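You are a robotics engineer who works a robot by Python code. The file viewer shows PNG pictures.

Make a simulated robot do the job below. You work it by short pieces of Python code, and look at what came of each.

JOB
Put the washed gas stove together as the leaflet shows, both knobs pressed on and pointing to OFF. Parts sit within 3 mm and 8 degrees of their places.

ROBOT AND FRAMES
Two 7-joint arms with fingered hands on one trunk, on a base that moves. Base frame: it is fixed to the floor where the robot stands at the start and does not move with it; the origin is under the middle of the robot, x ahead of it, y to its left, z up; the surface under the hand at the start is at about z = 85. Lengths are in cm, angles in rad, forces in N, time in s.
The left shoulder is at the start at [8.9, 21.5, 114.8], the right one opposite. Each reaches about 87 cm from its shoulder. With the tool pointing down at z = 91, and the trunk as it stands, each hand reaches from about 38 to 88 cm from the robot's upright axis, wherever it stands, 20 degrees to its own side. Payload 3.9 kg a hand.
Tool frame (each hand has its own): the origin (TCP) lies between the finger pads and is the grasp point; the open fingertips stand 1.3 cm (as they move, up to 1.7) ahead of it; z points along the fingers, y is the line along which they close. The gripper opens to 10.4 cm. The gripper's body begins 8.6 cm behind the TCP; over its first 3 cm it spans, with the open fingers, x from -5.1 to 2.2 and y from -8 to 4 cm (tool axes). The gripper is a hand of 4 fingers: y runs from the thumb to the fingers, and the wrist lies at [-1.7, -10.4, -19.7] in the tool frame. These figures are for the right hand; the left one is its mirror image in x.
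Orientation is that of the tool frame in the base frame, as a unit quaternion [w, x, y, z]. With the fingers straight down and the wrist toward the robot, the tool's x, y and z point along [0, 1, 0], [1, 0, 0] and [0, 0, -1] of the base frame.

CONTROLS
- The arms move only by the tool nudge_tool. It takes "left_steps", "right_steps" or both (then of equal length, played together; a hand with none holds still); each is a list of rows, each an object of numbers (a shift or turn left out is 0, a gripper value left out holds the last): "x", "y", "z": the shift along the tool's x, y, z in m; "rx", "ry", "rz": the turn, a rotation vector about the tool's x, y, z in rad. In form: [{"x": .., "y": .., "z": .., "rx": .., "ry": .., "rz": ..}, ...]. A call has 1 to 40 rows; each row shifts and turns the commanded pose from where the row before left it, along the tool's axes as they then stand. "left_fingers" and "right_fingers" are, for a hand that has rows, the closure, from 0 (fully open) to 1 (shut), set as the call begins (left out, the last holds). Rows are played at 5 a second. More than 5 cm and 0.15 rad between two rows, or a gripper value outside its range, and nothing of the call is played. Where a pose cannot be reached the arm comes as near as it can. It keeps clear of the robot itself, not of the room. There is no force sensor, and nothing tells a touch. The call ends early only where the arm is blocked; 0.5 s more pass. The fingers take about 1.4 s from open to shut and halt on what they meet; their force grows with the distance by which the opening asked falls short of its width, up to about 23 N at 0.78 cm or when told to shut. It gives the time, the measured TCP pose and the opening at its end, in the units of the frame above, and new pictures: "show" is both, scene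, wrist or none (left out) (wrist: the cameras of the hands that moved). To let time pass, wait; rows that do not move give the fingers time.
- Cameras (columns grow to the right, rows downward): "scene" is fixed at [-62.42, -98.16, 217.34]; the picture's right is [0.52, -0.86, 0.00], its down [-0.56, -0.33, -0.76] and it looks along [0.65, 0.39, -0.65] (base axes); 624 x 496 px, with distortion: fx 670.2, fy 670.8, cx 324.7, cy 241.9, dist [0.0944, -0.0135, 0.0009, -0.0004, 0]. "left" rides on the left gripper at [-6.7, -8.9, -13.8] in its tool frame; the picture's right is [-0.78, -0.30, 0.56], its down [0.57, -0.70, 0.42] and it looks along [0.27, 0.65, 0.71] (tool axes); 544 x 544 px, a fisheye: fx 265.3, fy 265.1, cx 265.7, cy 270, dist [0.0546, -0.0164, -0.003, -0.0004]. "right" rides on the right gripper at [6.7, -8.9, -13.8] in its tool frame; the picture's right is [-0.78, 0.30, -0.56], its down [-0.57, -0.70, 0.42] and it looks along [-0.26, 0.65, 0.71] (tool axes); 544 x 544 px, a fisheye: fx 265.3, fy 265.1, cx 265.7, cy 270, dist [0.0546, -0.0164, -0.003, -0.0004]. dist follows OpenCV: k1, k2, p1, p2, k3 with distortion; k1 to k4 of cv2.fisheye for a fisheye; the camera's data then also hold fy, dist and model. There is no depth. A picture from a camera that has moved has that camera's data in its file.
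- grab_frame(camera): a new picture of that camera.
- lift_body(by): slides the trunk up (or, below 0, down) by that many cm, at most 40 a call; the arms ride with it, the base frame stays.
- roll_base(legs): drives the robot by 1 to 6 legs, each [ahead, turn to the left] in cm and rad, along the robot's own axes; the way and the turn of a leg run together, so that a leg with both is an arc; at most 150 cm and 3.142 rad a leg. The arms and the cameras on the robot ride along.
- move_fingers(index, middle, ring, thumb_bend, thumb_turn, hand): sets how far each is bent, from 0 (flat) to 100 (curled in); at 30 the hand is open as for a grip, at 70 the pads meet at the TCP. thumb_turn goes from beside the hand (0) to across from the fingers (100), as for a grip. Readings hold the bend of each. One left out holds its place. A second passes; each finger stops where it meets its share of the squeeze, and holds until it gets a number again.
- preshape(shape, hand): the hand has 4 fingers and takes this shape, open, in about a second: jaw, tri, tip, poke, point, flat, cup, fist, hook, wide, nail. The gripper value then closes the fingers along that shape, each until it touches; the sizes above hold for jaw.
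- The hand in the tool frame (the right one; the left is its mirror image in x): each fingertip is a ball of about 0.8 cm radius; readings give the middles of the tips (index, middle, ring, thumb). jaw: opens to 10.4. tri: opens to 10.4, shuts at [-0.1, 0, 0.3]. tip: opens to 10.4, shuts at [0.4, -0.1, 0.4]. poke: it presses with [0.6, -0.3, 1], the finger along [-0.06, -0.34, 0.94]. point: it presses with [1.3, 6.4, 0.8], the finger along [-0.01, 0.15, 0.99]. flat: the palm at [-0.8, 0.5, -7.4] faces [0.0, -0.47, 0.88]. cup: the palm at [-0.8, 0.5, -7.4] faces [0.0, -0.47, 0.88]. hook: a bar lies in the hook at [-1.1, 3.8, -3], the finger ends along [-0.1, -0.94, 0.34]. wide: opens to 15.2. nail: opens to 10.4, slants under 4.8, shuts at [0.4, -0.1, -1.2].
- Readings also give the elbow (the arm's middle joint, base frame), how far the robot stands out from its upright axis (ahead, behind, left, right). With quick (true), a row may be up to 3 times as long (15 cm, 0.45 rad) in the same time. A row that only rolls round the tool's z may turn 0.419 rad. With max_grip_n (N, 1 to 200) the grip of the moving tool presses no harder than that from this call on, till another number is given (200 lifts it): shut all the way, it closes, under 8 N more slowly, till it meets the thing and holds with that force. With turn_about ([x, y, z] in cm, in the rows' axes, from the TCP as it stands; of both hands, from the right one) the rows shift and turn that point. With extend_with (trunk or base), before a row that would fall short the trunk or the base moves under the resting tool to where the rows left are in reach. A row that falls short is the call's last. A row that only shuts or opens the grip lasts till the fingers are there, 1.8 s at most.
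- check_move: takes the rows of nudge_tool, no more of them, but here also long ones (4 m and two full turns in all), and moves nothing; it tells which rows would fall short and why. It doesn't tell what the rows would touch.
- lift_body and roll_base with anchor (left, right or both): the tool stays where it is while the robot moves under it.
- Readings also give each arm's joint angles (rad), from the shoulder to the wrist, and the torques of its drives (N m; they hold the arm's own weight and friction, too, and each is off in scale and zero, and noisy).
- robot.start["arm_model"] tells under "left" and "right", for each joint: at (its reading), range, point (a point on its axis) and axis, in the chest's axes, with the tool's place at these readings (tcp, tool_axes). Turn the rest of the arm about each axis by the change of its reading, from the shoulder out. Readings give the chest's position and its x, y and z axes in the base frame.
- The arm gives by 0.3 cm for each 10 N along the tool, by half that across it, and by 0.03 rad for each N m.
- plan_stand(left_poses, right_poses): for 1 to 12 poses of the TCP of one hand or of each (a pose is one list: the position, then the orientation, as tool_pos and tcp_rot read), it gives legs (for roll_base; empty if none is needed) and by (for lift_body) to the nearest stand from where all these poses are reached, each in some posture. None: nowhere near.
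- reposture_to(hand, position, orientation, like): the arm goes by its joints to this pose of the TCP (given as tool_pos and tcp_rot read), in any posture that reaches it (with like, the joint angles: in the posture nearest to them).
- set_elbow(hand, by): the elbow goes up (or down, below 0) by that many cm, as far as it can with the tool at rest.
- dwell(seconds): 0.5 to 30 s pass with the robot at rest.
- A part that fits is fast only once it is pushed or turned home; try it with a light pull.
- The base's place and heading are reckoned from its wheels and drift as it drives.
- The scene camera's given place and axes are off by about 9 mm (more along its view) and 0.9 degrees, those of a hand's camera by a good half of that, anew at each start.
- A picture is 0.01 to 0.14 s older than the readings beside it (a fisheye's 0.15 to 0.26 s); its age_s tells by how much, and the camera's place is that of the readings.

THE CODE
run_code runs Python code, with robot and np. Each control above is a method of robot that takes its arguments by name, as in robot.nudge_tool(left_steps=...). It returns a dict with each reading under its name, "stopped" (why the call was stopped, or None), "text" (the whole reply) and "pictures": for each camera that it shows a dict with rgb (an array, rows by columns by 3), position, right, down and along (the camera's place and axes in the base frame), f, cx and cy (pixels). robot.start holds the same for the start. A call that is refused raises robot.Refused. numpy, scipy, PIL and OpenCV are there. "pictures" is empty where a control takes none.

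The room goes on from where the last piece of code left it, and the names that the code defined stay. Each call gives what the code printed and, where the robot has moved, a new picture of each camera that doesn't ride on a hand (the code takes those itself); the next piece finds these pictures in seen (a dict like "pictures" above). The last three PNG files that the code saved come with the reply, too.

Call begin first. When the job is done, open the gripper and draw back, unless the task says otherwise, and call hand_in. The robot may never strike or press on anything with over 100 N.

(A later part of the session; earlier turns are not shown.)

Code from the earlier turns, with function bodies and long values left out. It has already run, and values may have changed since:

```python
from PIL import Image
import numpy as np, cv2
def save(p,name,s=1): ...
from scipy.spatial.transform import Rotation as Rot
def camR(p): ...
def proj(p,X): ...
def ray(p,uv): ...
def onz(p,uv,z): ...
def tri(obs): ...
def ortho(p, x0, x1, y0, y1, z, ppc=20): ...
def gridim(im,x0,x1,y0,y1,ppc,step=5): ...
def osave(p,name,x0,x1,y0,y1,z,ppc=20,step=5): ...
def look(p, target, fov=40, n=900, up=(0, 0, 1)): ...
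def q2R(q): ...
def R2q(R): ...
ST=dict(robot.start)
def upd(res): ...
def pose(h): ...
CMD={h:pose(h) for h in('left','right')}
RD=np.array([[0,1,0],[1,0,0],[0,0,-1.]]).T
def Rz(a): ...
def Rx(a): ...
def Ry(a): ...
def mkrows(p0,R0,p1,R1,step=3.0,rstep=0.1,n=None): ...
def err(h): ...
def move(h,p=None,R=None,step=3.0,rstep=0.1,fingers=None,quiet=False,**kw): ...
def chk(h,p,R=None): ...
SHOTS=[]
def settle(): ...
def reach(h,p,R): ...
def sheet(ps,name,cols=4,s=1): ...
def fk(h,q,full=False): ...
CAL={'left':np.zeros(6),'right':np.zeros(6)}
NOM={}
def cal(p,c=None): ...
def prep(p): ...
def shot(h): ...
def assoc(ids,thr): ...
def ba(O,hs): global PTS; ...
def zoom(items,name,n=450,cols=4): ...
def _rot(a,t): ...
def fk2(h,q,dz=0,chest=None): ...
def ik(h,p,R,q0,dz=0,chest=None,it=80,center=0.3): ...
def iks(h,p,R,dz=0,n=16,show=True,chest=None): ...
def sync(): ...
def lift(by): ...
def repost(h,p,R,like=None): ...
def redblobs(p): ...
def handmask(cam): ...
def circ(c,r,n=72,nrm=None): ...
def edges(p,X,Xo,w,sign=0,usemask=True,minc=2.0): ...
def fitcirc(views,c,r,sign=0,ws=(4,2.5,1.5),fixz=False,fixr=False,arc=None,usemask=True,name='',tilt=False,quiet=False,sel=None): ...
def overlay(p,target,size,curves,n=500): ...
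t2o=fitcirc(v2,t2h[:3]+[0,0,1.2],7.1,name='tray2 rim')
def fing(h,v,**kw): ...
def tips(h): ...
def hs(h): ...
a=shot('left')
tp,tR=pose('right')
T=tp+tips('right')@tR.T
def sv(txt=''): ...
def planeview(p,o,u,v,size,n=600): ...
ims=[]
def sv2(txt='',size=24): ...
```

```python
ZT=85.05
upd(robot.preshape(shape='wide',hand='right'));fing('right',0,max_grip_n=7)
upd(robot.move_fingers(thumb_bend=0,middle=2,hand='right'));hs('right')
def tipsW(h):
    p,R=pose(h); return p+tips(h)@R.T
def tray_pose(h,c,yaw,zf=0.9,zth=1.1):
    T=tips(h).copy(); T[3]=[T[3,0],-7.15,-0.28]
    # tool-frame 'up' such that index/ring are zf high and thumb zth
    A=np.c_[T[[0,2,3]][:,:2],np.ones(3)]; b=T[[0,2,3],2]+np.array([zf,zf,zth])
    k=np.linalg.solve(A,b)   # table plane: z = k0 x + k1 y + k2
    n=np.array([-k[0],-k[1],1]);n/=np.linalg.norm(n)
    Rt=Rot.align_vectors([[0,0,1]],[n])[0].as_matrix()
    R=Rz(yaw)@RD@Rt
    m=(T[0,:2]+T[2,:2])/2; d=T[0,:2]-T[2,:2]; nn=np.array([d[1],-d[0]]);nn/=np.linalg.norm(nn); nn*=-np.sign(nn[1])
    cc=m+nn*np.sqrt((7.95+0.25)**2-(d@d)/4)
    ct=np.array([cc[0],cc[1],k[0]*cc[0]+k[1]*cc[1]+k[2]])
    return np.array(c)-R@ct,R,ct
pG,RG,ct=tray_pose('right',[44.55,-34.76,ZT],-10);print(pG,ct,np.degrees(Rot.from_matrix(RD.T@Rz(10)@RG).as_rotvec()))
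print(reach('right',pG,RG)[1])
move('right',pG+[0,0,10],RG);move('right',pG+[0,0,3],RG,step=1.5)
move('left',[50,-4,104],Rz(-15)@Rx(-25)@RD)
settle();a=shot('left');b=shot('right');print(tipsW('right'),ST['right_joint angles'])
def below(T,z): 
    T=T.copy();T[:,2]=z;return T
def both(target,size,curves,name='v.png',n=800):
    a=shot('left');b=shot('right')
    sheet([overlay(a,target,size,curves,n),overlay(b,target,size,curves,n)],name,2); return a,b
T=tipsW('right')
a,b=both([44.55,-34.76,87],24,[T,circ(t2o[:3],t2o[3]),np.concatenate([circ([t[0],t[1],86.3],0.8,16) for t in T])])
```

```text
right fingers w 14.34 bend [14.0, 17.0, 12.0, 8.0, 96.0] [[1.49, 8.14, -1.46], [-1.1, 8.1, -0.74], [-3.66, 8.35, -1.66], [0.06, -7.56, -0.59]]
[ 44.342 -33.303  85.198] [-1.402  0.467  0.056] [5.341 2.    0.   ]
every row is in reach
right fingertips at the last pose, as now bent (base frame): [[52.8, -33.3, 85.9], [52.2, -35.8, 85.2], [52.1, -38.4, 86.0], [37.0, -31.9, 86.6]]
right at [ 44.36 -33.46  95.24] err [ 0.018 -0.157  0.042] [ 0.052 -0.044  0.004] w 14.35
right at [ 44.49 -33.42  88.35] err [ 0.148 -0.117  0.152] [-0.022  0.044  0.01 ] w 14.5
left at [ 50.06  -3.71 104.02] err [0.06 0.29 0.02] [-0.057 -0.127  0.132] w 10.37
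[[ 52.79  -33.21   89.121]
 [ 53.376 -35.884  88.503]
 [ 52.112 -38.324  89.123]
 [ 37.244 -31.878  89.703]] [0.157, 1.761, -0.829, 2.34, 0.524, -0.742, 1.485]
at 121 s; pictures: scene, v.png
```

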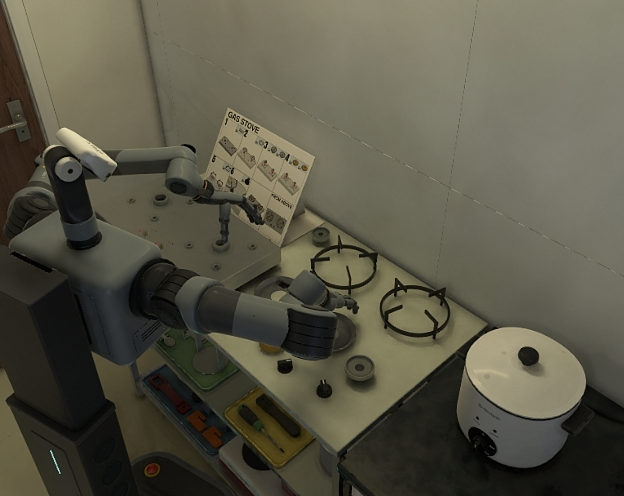

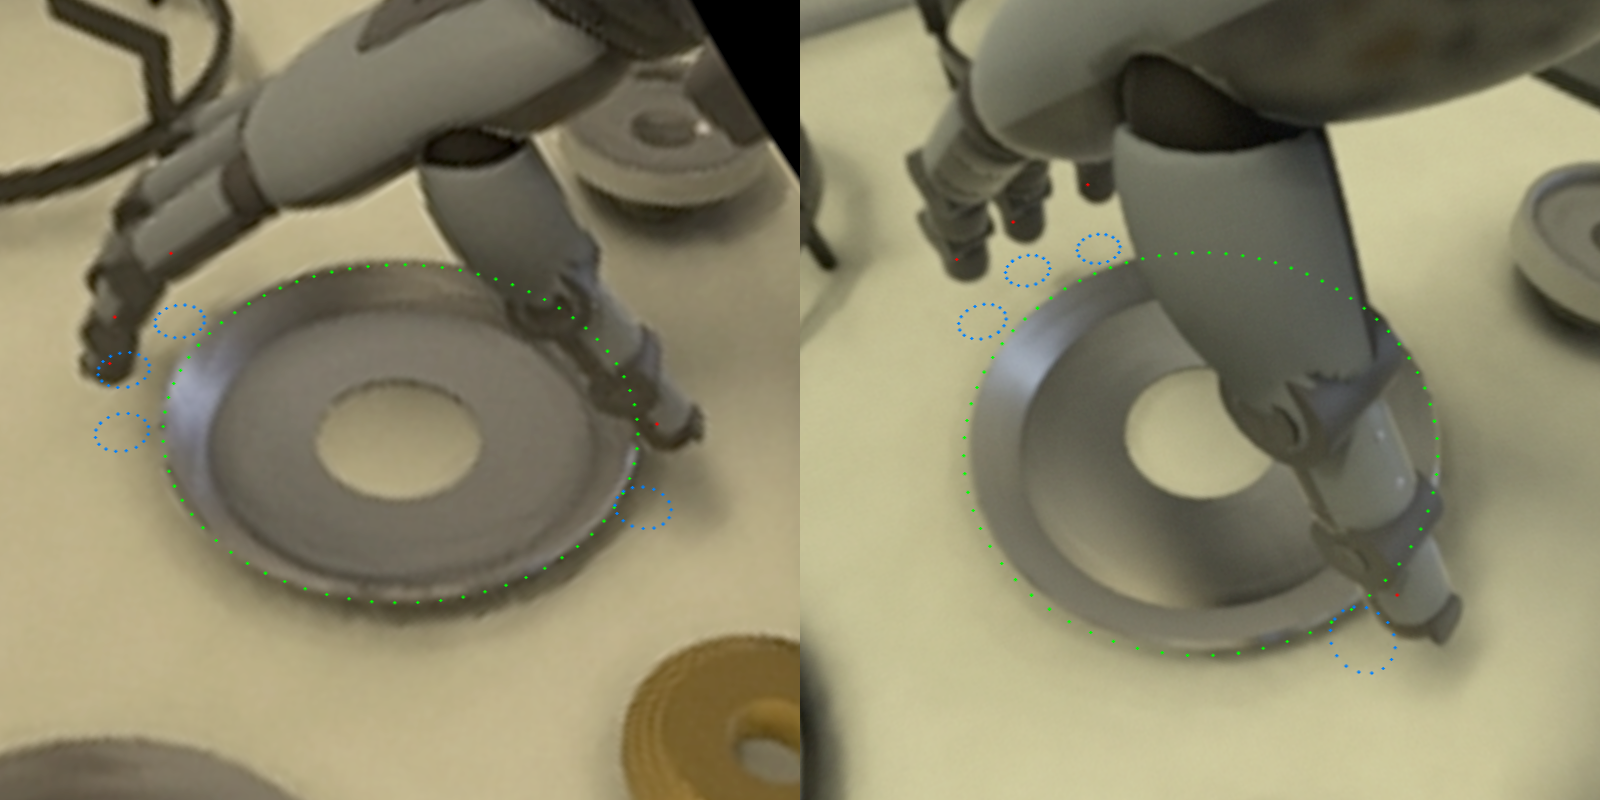

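```python
upd(robot.move_fingers(thumb_bend=0,middle=0,hand='right'));settle();hs('right');print(tipsW('right'))
ims=[]
for h,i in(('left',0),('right',1)):
    p=cal(SHOTS[i]);T=np.array(robot.start[h+'_fingertips']);
    # camera in tool frame from the mean mount
    Ms=[(s['tR'].T@(s['p0']-s['tp']),s['tR'].T@s['R0']) for s in SHOTS if s['cam']==h]
    pm=np.mean([m[0] for m in Ms],0);Rm=Rot.from_matrix([m[1] for m in Ms]).mean().as_matrix();NOM[h]=(pm,Rm);print(h,pm,pm+Rm@CAL[h][:3])
def incam(p):
    h=p['cam'];q=dict(p);pm,Rm=NOM[h];q['position']=pm+Rm@CAL[h][:3];R=Rm@Rot.from_rotvec(CAL[h][3:]).as_matrix();q['right'],q['down'],q['along']=R.T;return q
def ballcurve(p,c,r=0.8,n=24): return circ(c,r,n,np.array(c)-p['position'])
for h,i in(('left',0),('right',1)):
    p=incam(SHOTS[i]);T=np.array(robot.start[h+'_fingertips'])
    for t in(T[0],T[3]):
        q=look(p,t,30,600,(0,1,0));im=np.clip((q['rgb']/255.)**0.6*255*1.1,0,255).astype(np.uint8).copy()
        for c in T:
            for u in proj(q,ballcurve(p,c)): cv2.circle(im,tuple(int(v) for v in u),2,(255,0,0),-1)
        ims.append(im if h=='left' else im[:,::-1])
sheet(ims,'v.png',2)
```

```text
right fingers w 14.35 bend [14.0, 7.0, 12.0, 7.0, 96.0] [[1.49, 8.14, -1.46], [-1.11, 9.63, -1.3], [-3.66, 8.35, -1.66], [0.1, -7.39, -0.63]]
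[[ 52.79  -33.23   89.121]
 [ 53.783 -36.036  88.733]
 [ 52.112 -38.344  89.123]
 [ 37.244 -31.898  89.703]]
left [ -6.58   -8.889 -13.689] [ -6.889  -9.261 -13.953]
right [  6.682  -9.006 -13.822] [  6.528  -9.049 -13.388]
at 123 s; pictures: scene, v.png
```

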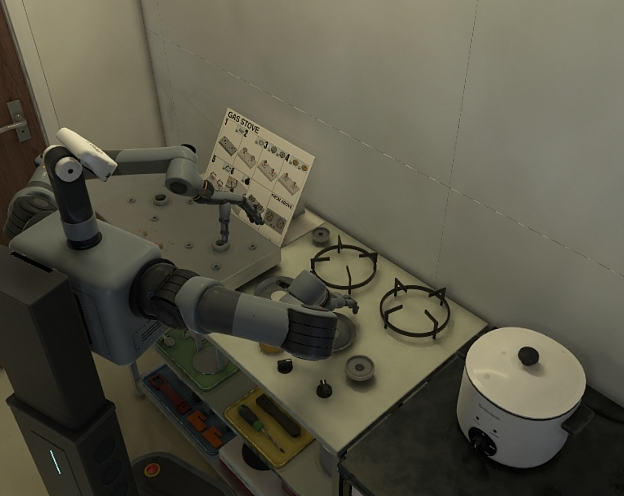

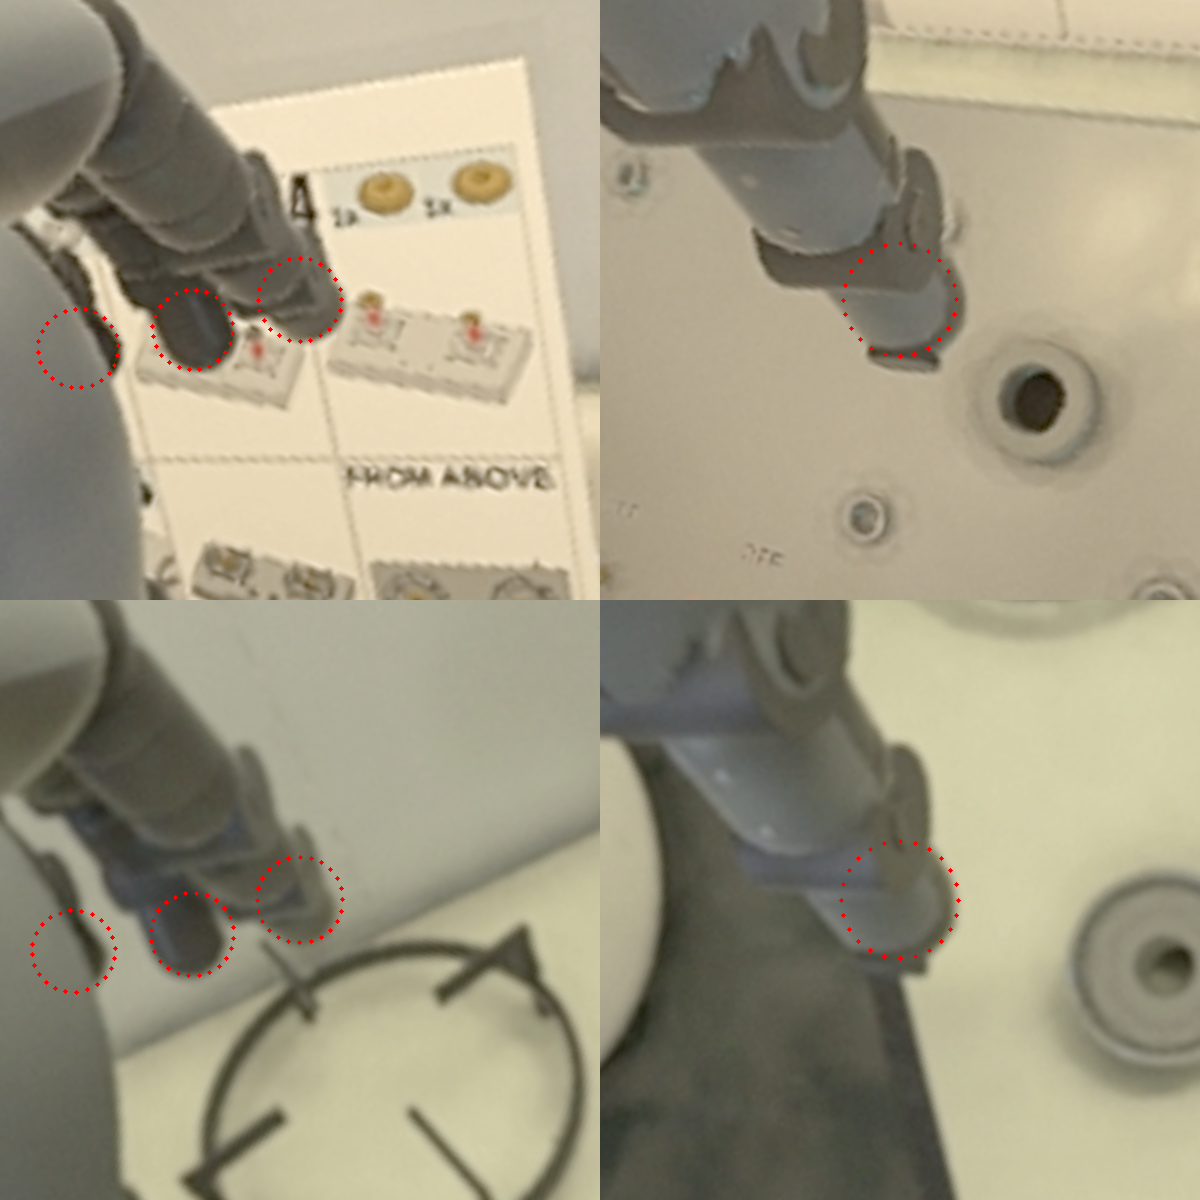

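```python
upd(robot.nudge_tool(right_steps=[{}],right_fingers=0,max_grip_n=200));hs('right')
upd(robot.preshape(shape='wide',hand='right'));fing('right',0);hs('right')
upd(robot.move_fingers(middle=0,hand='right'));hs('right');settle();hs('right')
upd(robot.move_fingers(middle=0,hand='right'));hs('right');print(tipsW('right'))
```

```text
right wide w 15.12 bend [14.0, 15.0, 13.0, 0.0, 96.0] [[1.51, 8.28, -1.49], [-1.07, 8.53, -1.22], [-3.75, 8.37, -1.61], [0.0, -8.37, -1.4]]
right wide w 15.18 bend [14.0, 16.0, 13.0, 0.0, 96.0] [[1.51, 8.28, -1.49], [-1.12, 8.27, -1.32], [-3.71, 8.32, -1.67], [0.05, -8.45, -1.53]]
right fingers w 15.23 bend [14.0, 13.0, 13.0, 0.0, 96.0] [[1.51, 8.28, -1.49], [-1.15, 8.71, -0.79], [-3.71, 8.32, -1.67], [0.05, -8.45, -1.53]]
right fingers w 15.23 bend [14.0, 8.0, 13.0, 0.0, 96.0] [[1.51, 8.28, -1.49], [-1.15, 9.49, -1.15], [-3.71, 8.32, -1.67], [0.05, -8.45, -1.53]]
right fingers w 15.23 bend [14.0, 1.0, 13.0, 0.0, 96.0] [[1.51, 8.28, -1.49], [-1.09, 10.47, -1.88], [-3.71, 8.32, -1.67], [0.05, -8.45, -1.53]]
[[ 52.934 -33.236  89.128]
 [ 54.66  -36.189  89.222]
 [ 52.075 -38.388  89.124]
 [ 36.273 -31.811  90.686]]
at 127 s; pictures: scene
```

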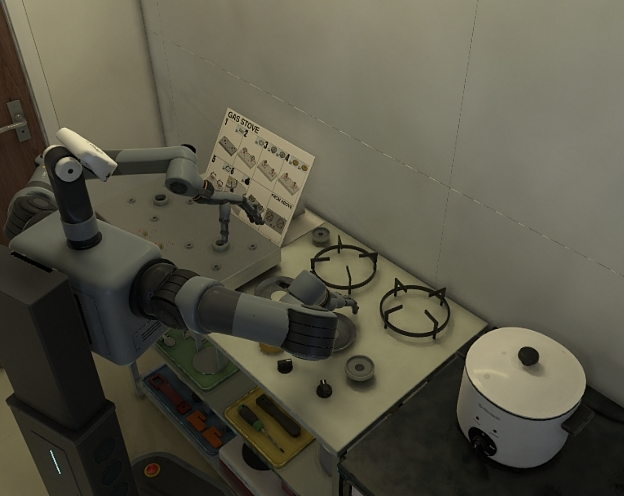

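```python
pG,RG,ct=tray_pose('right',[44.55,-34.76,ZT],-10);print(pG,ct)
move('right',pG+[0,0,1],RG,step=1);settle();print(tipsW('right'))
move('right',pG,RG,step=0.4);settle();print(tipsW('right'),err('right'));hs('right')
T=tipsW('right')
a,b=both([44.55,-34.76,87],24,[T,circ(t2o[:3],t2o[3])])
```

```text
[ 44.241 -33.531  85.191] [-1.16   0.527  0.053]
right at [ 44.29 -33.49  86.3 ] err [0.049 0.041 0.109] [ 0.039 -0.027  0.005] w 15.23
[[ 52.794 -33.496  87.068]
 [ 54.476 -36.421  87.177]
 [ 51.935 -38.648  87.064]
 [ 36.133 -32.071  88.626]]
right at [ 44.47 -33.53  85.23] err [0.229 0.001 0.039] [ 0.039 -0.027  0.005] w 15.23
[[ 52.984 -33.516  85.988]
 [ 54.666 -36.441  86.097]
 [ 52.125 -38.668  85.984]
 [ 36.323 -32.091  87.546]] (array([0.229, 0.021, 0.039]), array([ 0.039, -0.027,  0.005]))
right fingers w 15.23 bend [14.0, 0.0, 13.0, 0.0, 96.0] [[1.51, 8.28, -1.49], [-1.07, 10.42, -1.89], [-3.71, 8.32, -1.67], [0.05, -8.45, -1.53]]
at 130 s; pictures: scene, v.png
```

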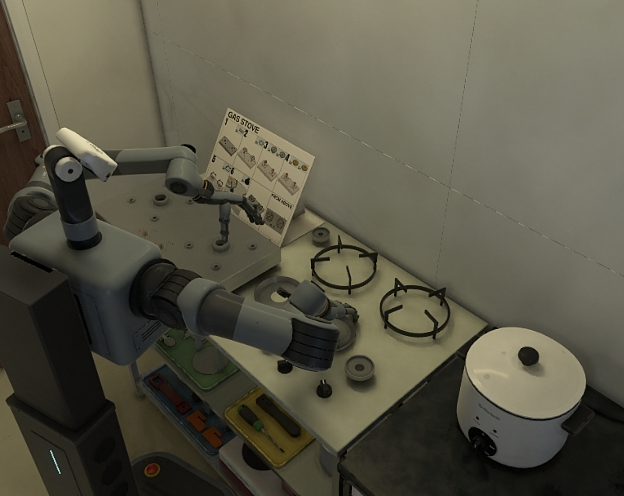

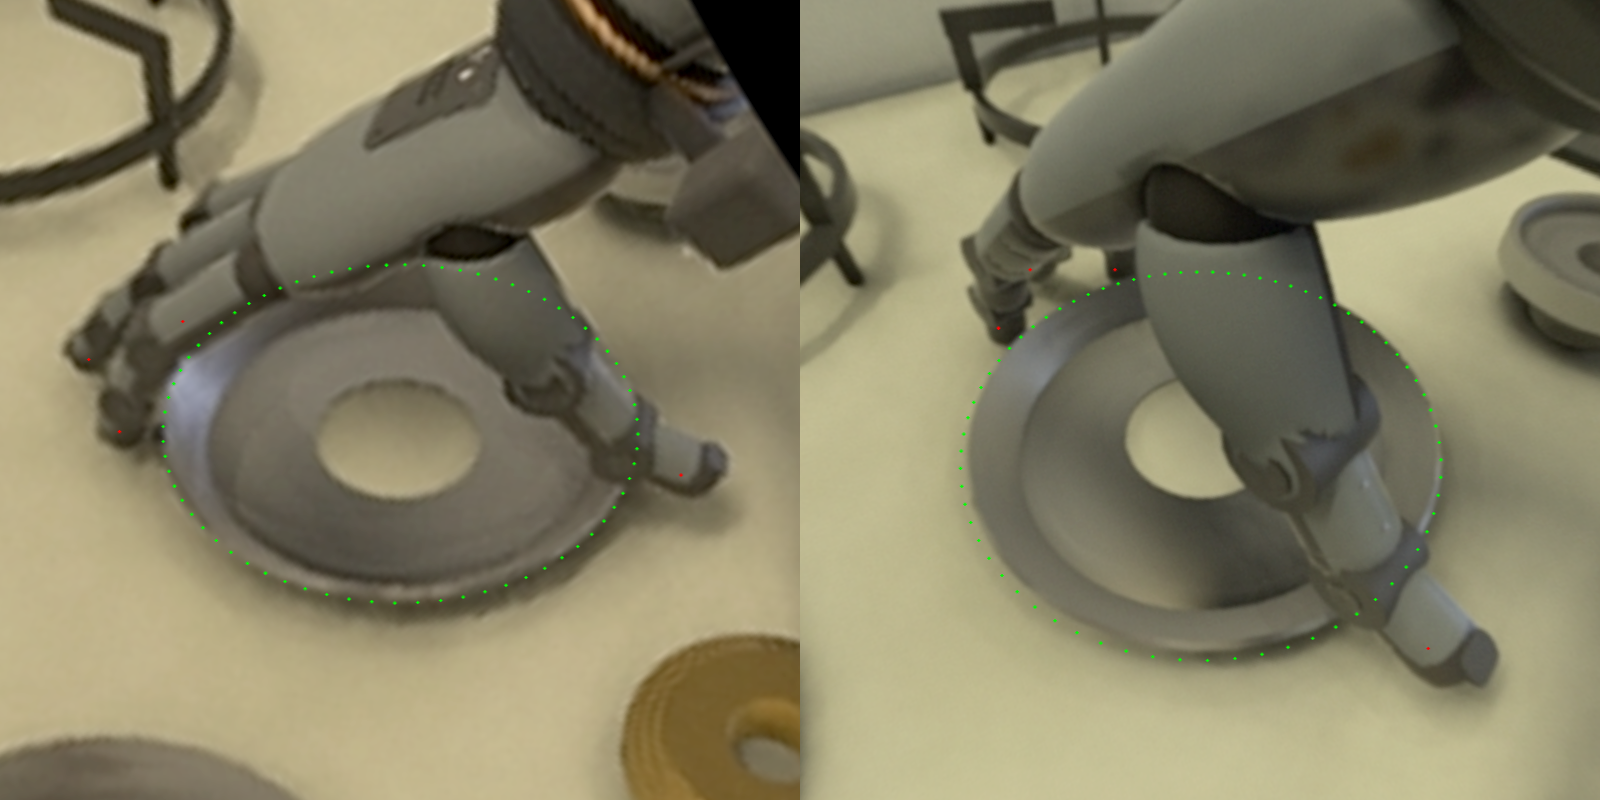

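```python
fw=Rz(-10)@np.array([1,0,0.])
move('right',pG-0.6*fw,step=0.3,max_grip_n=8);hs('right')
upd(robot.move_fingers(thumb_bend=45,hand='right'));hs('right')
settle();hs('right');settle();hs('right');print(tipsW('right'),err('right'))
T=tipsW('right')
a,b=both([44.55,-34.76,87],24,[T,circ(t2o[:3],t2o[3])])
```

```text
right at [ 43.64 -33.52  85.27] err [-0.01  -0.093  0.079] [ 0.039 -0.027  0.005] w 15.27
right fingers w 15.27 bend [13.0, 0.0, 13.0, 0.0, 96.0] [[1.51, 8.28, -1.49], [-1.07, 10.42, -1.89], [-3.71, 8.32, -1.67], [0.05, -8.45, -1.53]]
right fingers w 13.89 bend [13.0, 0.0, 13.0, 20.0, 96.0] [[1.51, 8.28, -1.49], [-1.07, 10.42, -1.89], [-3.71, 8.32, -1.67], [0.16, -6.87, -0.32]]
right fingers w 13.74 bend [14.0, 0.0, 12.0, 23.0, 96.0] [[1.51, 8.28, -1.49], [-1.07, 10.42, -1.89], [-3.71, 8.32, -1.67], [0.21, -6.86, -0.17]]
right fingers w 13.75 bend [13.0, 0.0, 12.0, 23.0, 96.0] [[1.51, 8.28, -1.49], [-1.07, 10.42, -1.89], [-3.71, 8.43, -1.7], [0.21, -6.86, -0.17]]
[[ 52.274 -33.376  86.028]
 [ 53.956 -36.301  86.137]
 [ 51.525 -38.549  86.044]
 [ 37.083 -31.998  86.089]] (array([0.11 , 0.057, 0.079]), array([ 0.039, -0.027,  0.005]))
at 134 s; pictures: scene, v.png
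```

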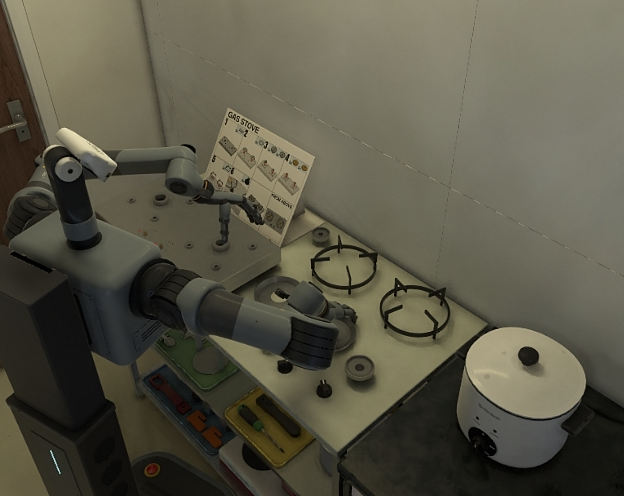

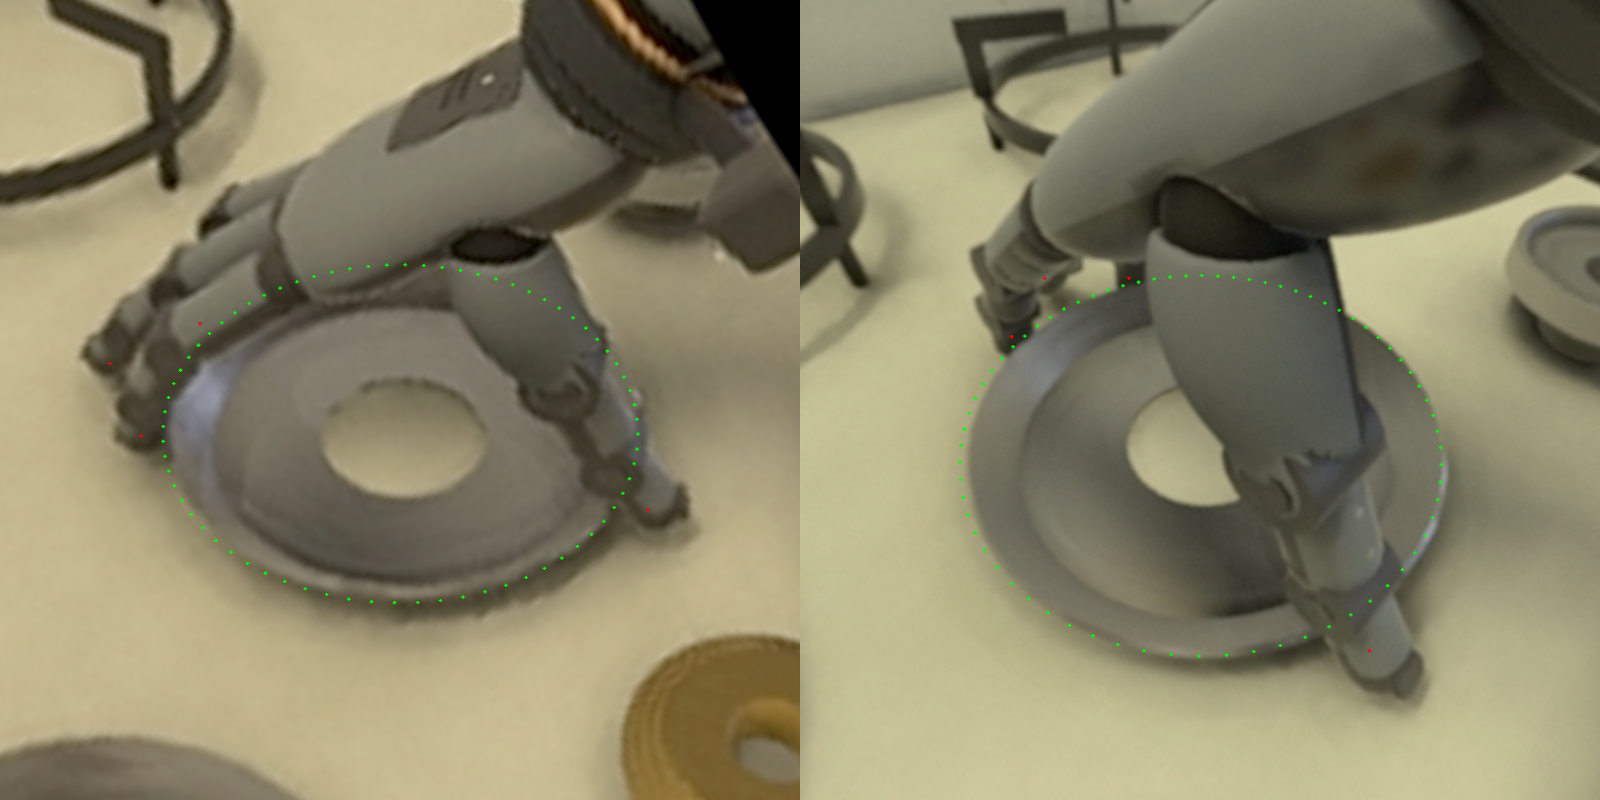

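```python
move('right',CMD['right'][0]+[0,0,1.0],step=0.3);settle();hs('right')
a=shot('left');b=shot('right')
x=fitcirc([a,b],[44.4,-34.8,86.1],2.47,fixr=True,usemask=False,ws=(6,3,2),name='hole')
a,b=both([44.55,-34.76,87],24,[circ(x[:3],x[3]),circ(t2o[:3]+[0,0,1],t2o[3])])
```

```text
right at [ 43.75 -33.3   86.27] err [0.1   0.127 0.079] [ 0.039 -0.027  0.005] w 13.17
right fingers w 12.94 bend [14.0, 0.0, 13.0, 32.0, 96.0] [[1.58, 8.28, -1.42], [-1.07, 10.42, -1.89], [-3.77, 8.26, -1.68], [0.3, -6.22, 0.12]]
hole c [ 44.54 -34.98  85.39] r 2.47  n [72, 48] med 0.41
at 135 s; pictures: scene, v.png
```

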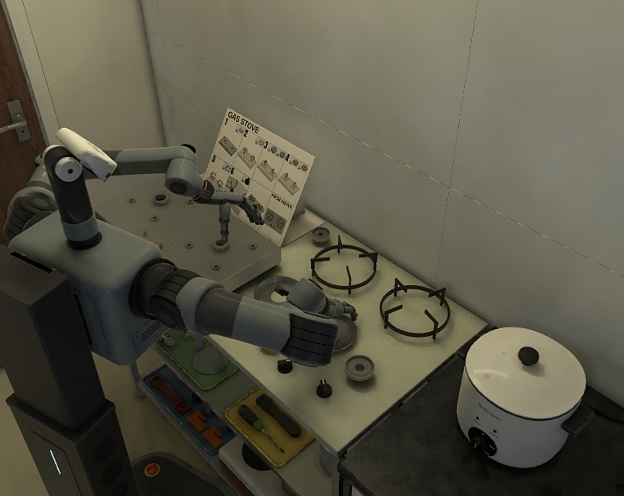

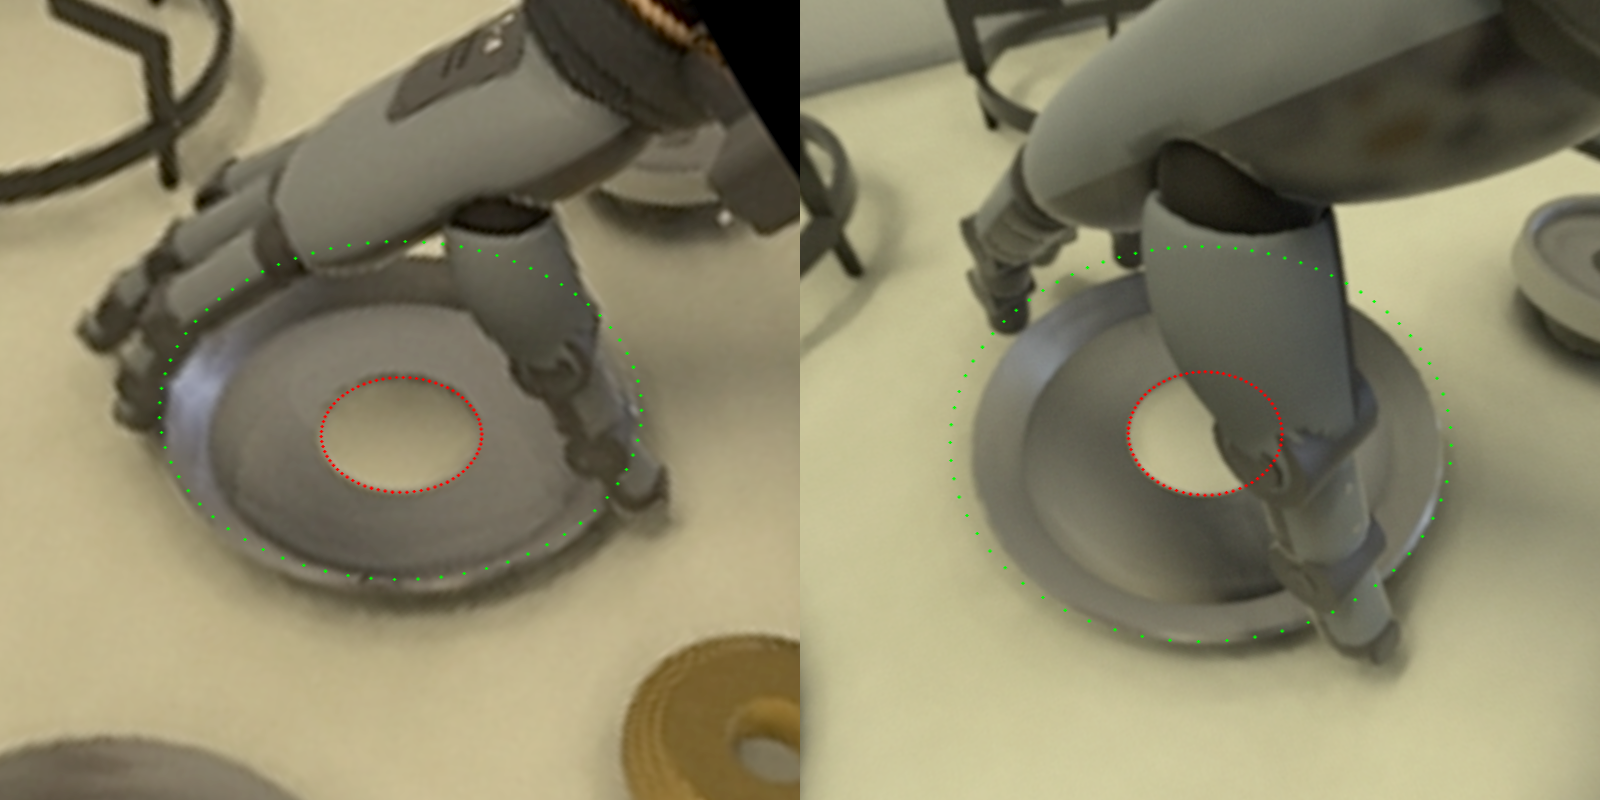

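```python
n=len(SHOTS);print([(s['id'],s['cam']) for s in SHOTS[-8:]])
sheet([overlay(i,t,7,[],450) for t in([37.5,-32.2,86.3],[52,-34.5,86.3]) for i in(n-6,n-2,n-5,n-1)],'v.png',4)
x=fitcirc([n-2,n-1],[44.5,-34.9,86.5],7.14,fixr=True,usemask=False,ws=(4,3,2),name='rim',tilt=True)
x=fitcirc([n-2,n-1],[44.5,-34.9,85.4],5.87,fixr=True,usemask=False,ws=(4,3,2),name='floor',tilt=True)
x=fitcirc([n-6,n-5],[44.5,-34.9,86.5],7.14,fixr=True,usemask=False,ws=(4,3,2),name='rim',tilt=True)
x=fitcirc([n-6,n-5],[44.5,-34.9,85.4],5.87,fixr=True,usemask=False,ws=(4,3,2),name='floor',tilt=True)
```

```text
[(43, 'left'), (44, 'right'), (45, 'left'), (46, 'right'), (47, 'left'), (48, 'right'), (49, 'left'), (50, 'right')]
rim c [ 44.6  -35.09  86.35] r 7.14 ('tilt', array([ 0. , -0.2])) n [59, 56] med 0.34
floor c [ 44.62 -35.12  85.32] r 5.87 ('tilt', array([0.4, 0.7])) n [60, 55] med 0.33
rim c [ 44.39 -34.85  86.33] r 7.14 ('tilt', array([-0.2, -0.3])) n [58, 66] med 0.44
floor c [ 44.43 -34.87  85.23] r 5.87 ('tilt', array([-0.1,  0.3])) n [64, 59] med 0.55
at 135 s; pictures: v.png
```

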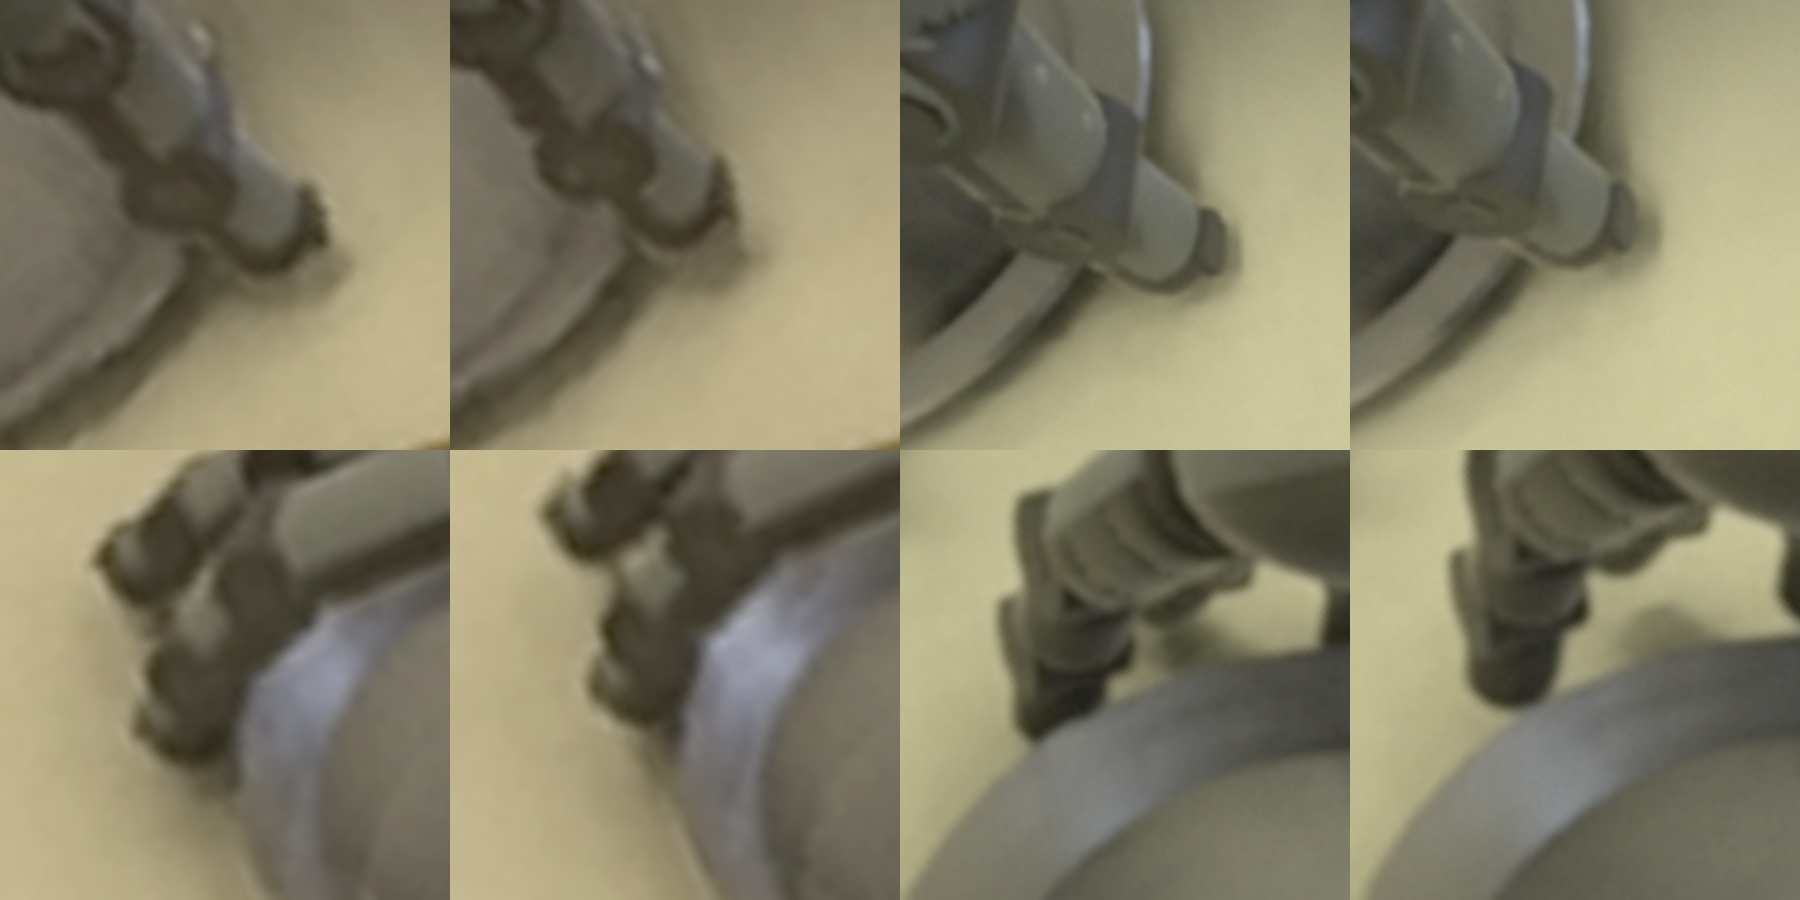

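```python
upd(robot.nudge_tool(right_steps=[{}],max_grip_n=200))
upd(robot.move_fingers(thumb_bend=0,hand='right'))
move('right',CMD['right'][0]+[0.5,0,2.0],step=1)
upd(robot.preshape(shape='wide',hand='right'));fing('right',0);settle();hs('right')
a=shot('left');b=shot('right')
x=fitcirc([a,b],[44.6,-35.1,86.35],7.14,fixr=True,fixz=True,usemask=False,ws=(4,3,2),name='rim')
def tray_pose2(h,c,yaw,tilt=4.0,gap=0.3,zf=0.85):
    s=1 if h=='right' else -1
    R=Rz(yaw)@RD@Rx(-tilt)@Ry(-1.5*s)
    T=tips(h)
    ct=np.array([-0.8*s,T[1,1]-7.95-gap,T[1,2]+0.5])
    p=np.array(c,float)-R@ct
    W=p+T@R.T
    p[2]+=c[2]+zf-W[:3,2].min()
    return p,R
pG,RG=tray_pose2('right',[x[0],x[1],ZT],-10)
print(pG,pG+tips('right')@RG.T,pG+RG@[0,-7.6,-0.55])
```

```text
right at [ 44.27 -33.39  88.25] err [0.12  0.037 0.059] [0.127 0.046 0.003] w 14.69
right wide w 15.18 bend [14.0, 16.0, 12.0, 0.0, 96.0] [[1.58, 8.28, -1.42], [-1.12, 8.44, -1.27], [-3.76, 8.44, -1.74], [-0.07, -8.42, -1.29]]
rim c [ 45.02 -35.32  86.35] r 7.14  n [61, 58] med 0.39
[ 45.019 -34.532  84.016] [[ 53.339 -34.357  85.968]
 [ 53.033 -37.048  85.9  ]
 [ 52.54  -39.628  86.438]
 [ 36.652 -33.093  84.716]] [ 37.517 -33.195  84.034]
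at 139 s; pictures: scene
```

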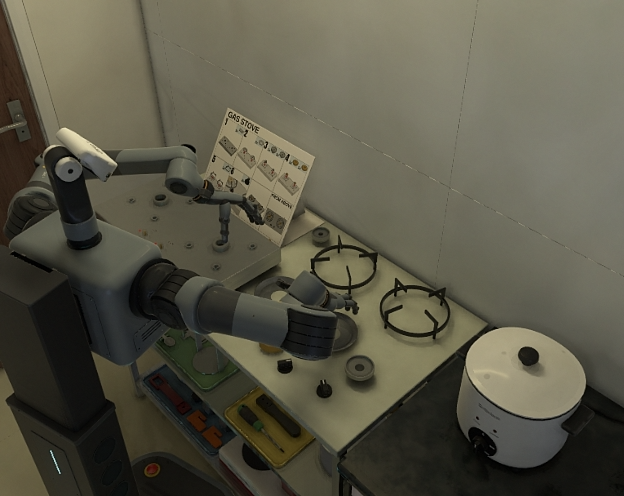

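```python
def tray_pose2(h,c,yaw,tilt=3.5,gap=0.3,zf=0.85):
    s=1 if h=='right' else -1
    R=Rz(yaw)@RD@Rx(tilt)@Ry(2*s)
    T=tips(h)
    ct=np.array([-0.8*s,T[1,1]-7.95-gap,T[1,2]+0.5])
    p=np.array(c,float)-R@ct
    W=p+T@R.T
    p[2]+=c[2]+zf-W[:3,2].min()
    return p,R
pG,RG=tray_pose2('right',[x[0],x[1],ZT],-10)
W=pG+tips('right')@RG.T;print(pG,W,pG+RG@[0,-7.6,-0.55])
assert W[:,2].min()>85.8
move('right',pG+[0,0,2.5],RG,step=1);move('right',pG,RG,step=0.5);move('right',pG-0.45*fw,step=0.3);settle();print(tipsW('right'));hs('right')
a0=shot('left');b0=shot('right')
fing('right',1,max_grip_n=15);hs('right');settle();hs('right');print(tipsW('right'),err('right'))
a,b=both([45,-35.3,87],24,[tipsW('right'),circ(x[:3],x[3])])
```

```text
[ 44.928 -34.468  85.187] [[ 53.421 -34.413  86.153]
 [ 53.096 -37.09   85.9  ]
 [ 52.658 -39.709  86.277]
 [ 36.709 -33.136  86.986]] [ 37.487 -33.176  86.2  ]
right at [ 44.99 -34.58  87.56] err [ 0.062 -0.112 -0.127] [-0.103  0.017  0.16 ] w 15.18
right at [ 44.93 -34.49  85.12] err [ 0.002 -0.022 -0.067] [-0.103  0.017  0.16 ] w 15.18
right at [ 44.55 -34.43  85.18] err [ 0.065 -0.04  -0.007] [-0.107  0.02  -0.001] w 15.18
[[ 53.046 -34.349  86.1  ]
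 [ 52.728 -37.028  85.851]
 [ 52.298 -39.647  86.233]
 [ 36.333 -33.118  86.982]]
right wide w 15.18 bend [14.0, 16.0, 12.0, 0.0, 96.0] [[1.58, 8.28, -1.42], [-1.12, 8.44, -1.27], [-3.76, 8.44, -1.74], [-0.07, -8.42, -1.29]]
right wide w 13.79 bend [20.0, 20.0, 21.0, 1.0, 97.0] [[1.43, 7.54, -0.89], [-1.08, 7.8, -0.74], [-3.64, 7.46, -0.87], [-0.12, -7.49, -0.65]]
right wide w 13.79 bend [19.0, 20.0, 20.0, 10.0, 97.0] [[1.43, 7.54, -0.89], [-1.08, 7.8, -0.74], [-3.64, 7.46, -0.87], [0.02, -7.5, -0.56]]
[[ 52.33  -34.066  86.124]
 [ 52.144 -36.575  85.883]
 [ 51.374 -39.043  85.955]
 [ 37.276 -32.871  86.624]] (array([0.135, 0.24 , 0.443]), array([-0.278, -0.13 ,  0.161]))
at 145 s; pictures: scene, v.png
```

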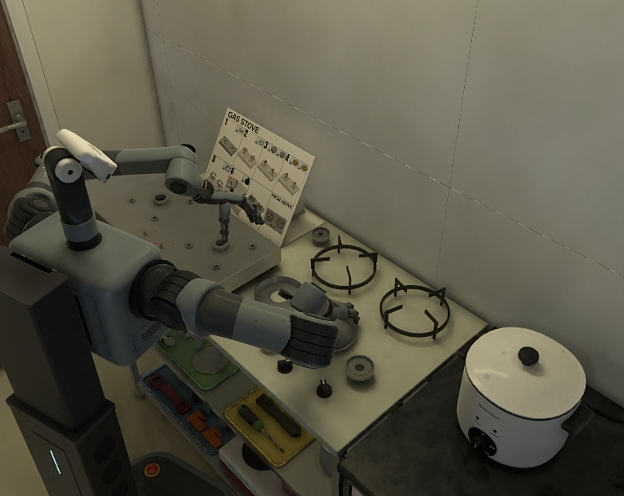

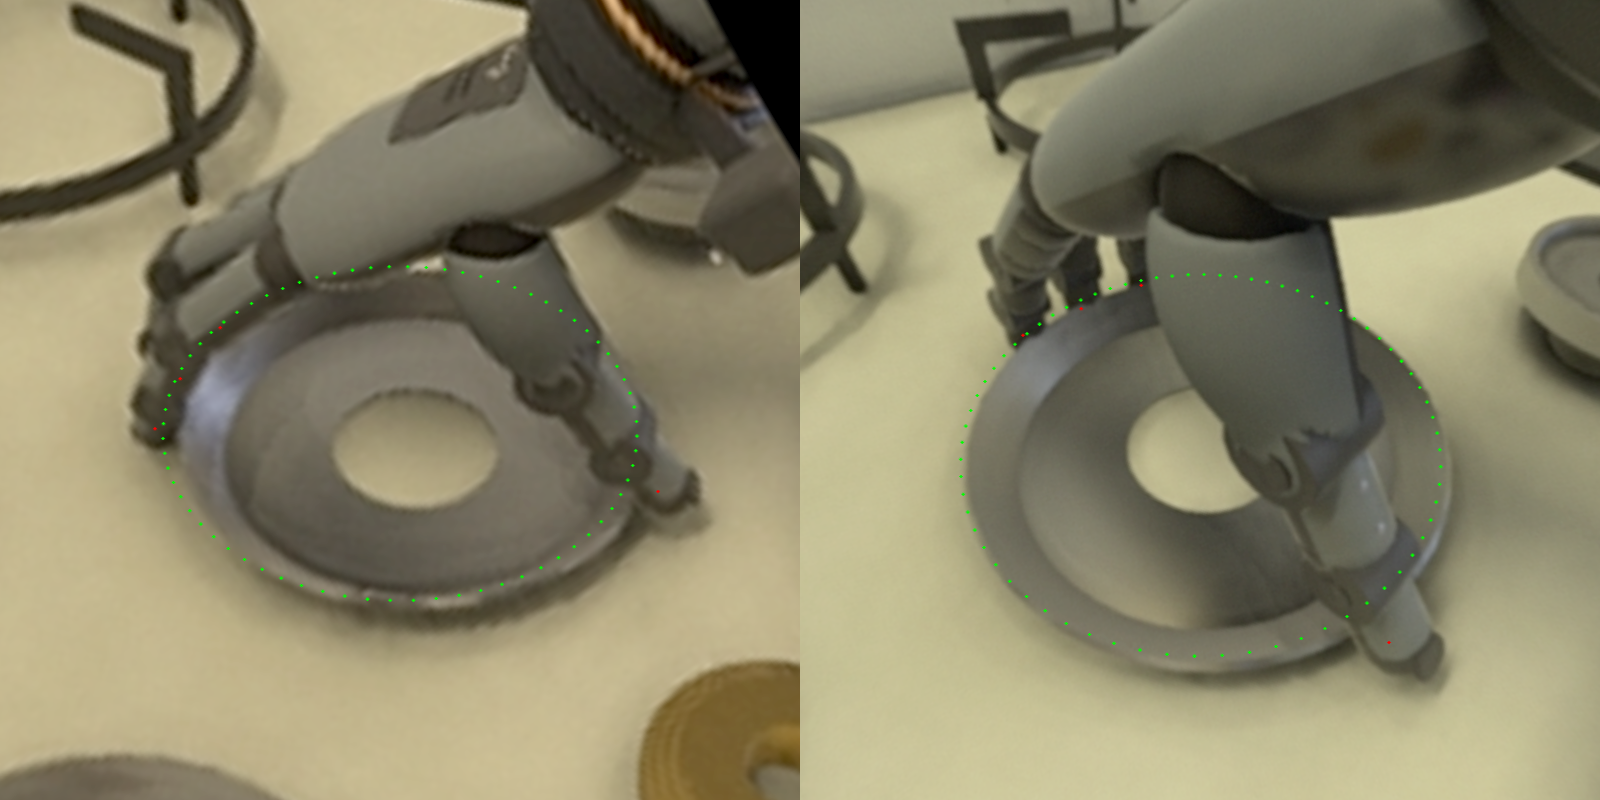

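```python
def traym(c0,views=None,ws=(5,3,2)):
    if views is None: views=[shot('left'),shot('right')]
    x=fitcirc(views,np.array(c0)+[0,0,1.25],7.14,fixr=True,usemask=False,ws=ws,name='rim',tilt=True)
    y=fitcirc(views,x[:3]-[0,0,1.15],2.47,fixr=True,usemask=False,ws=ws,name='hole')
    return x,y,views
move('right',CMD['right'][0]+[0,0,1.3],step=0.12);settle();hs('right');print(tipsW('right'))
x,y,v=traym([44.5,-35.1,85.8])
sheet([overlay(p,x[:3],22,[circ(x[:3],x[3],72,(x[4],x[5],1)),circ(y[:3],y[3])],800) for p in v],'v.png',2)
```

```text
right at [ 44.48 -34.39  86.59] err [-0.005  0.     0.103] [-0.015  0.09   0.159] w 11.95
right wide w 8.64 bend [34.0, 31.0, 23.0, 37.0, 99.0] [[1.17, 5.64, 0.36], [-1.08, 5.89, 0.21], [-3.54, 6.94, -0.58], [0.02, -4.38, 0.38]]
[[ 50.198 -34.185  85.898]
 [ 50.063 -36.449  85.955]
 [ 50.714 -39.084  86.593]
 [ 40.145 -33.606  86.466]]
rim c [ 44.17 -35.41  86.82] r 7.14 ('tilt', array([-1.5,  2.8])) n [51, 31] med 0.77
hole c [ 44.17 -35.49  85.83] r 2.47  n [39, 28] med 0.82
at 149 s; pictures: scene, v.png
```

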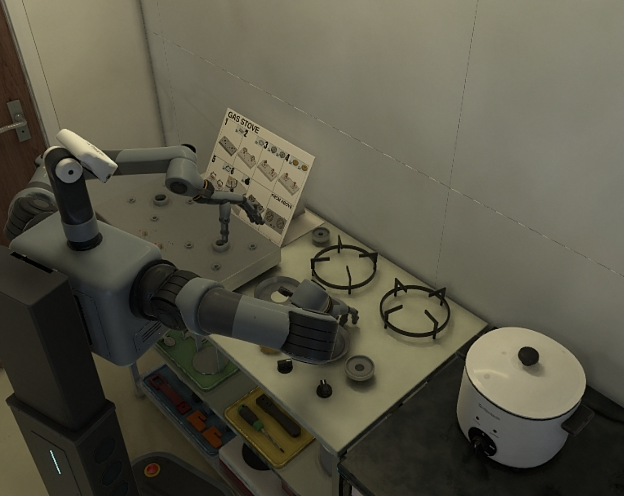

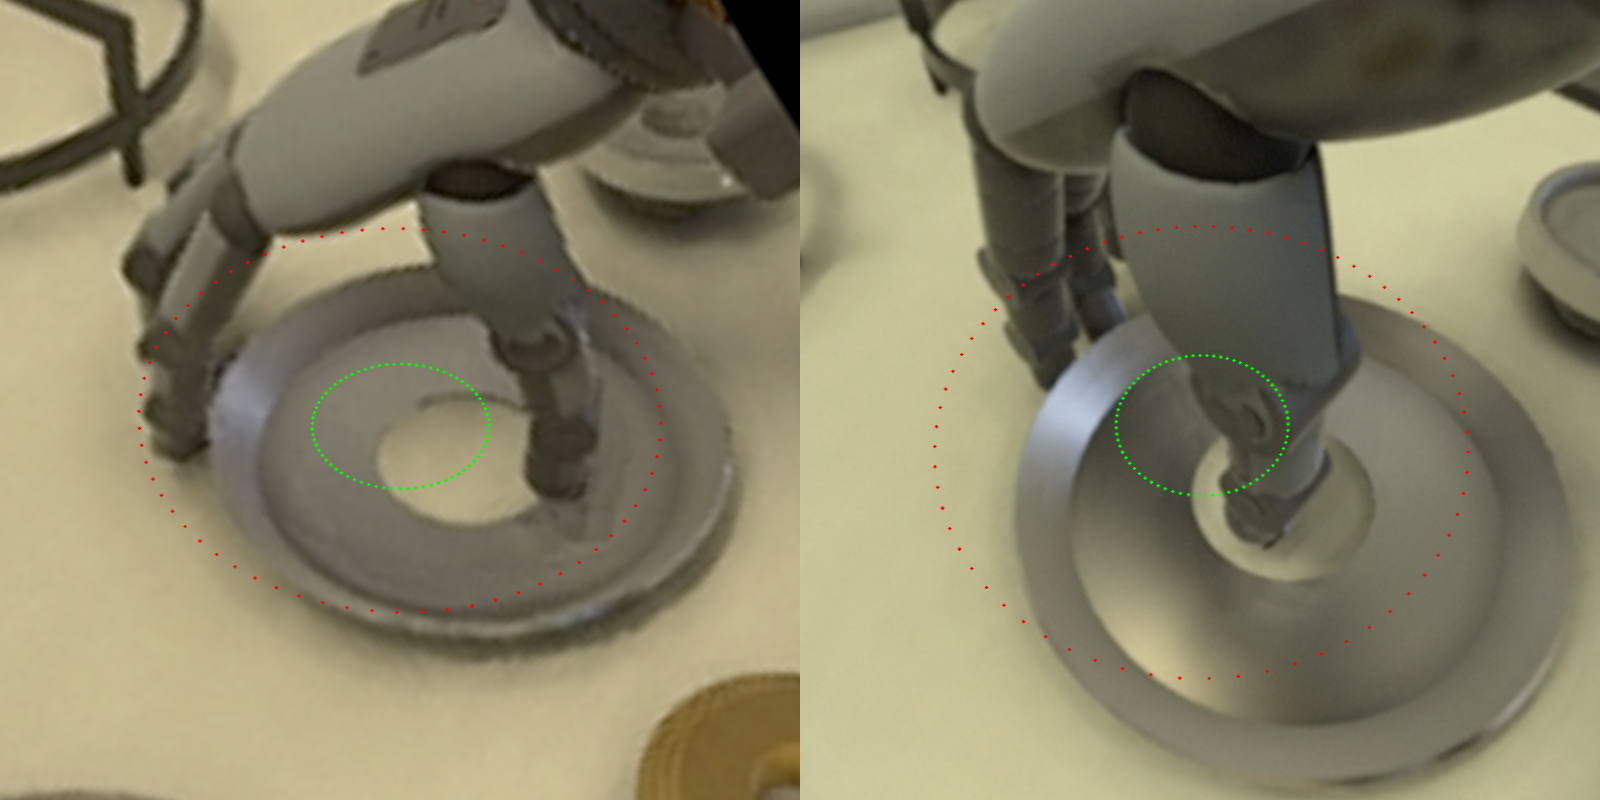

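```python
hs('right')
upd(robot.nudge_tool(right_steps=[{}],right_fingers=0.35,max_grip_n=200));hs('right')
move('right',CMD['right'][0]+[0,0,6],step=1);settle()
a=shot('left');b=shot('right')
osave(a,'l.png',25,60,-50,-15,86.35,25)
osave(b,'r.png',25,60,-50,-15,86.35,25)
```

```text
right wide w 8.64 bend [34.0, 31.0, 23.0, 37.0, 99.0] [[1.17, 5.64, 0.36], [-1.08, 5.89, 0.21], [-3.54, 6.94, -0.58], [0.02, -4.38, 0.38]]
right wide w 9.78 bend [33.0, 31.0, 32.0, 33.0, 98.0] [[1.22, 5.68, 0.27], [-1.14, 5.82, 0.38], [-3.49, 5.74, -0.01], [0.04, -5.83, 0.16]]
right at [ 44.45 -34.41  92.6 ] err [-0.035 -0.02   0.113] [-0.102  0.013  0.248] w 9.72
at 154 s; pictures: scene, l.png, r.png
```

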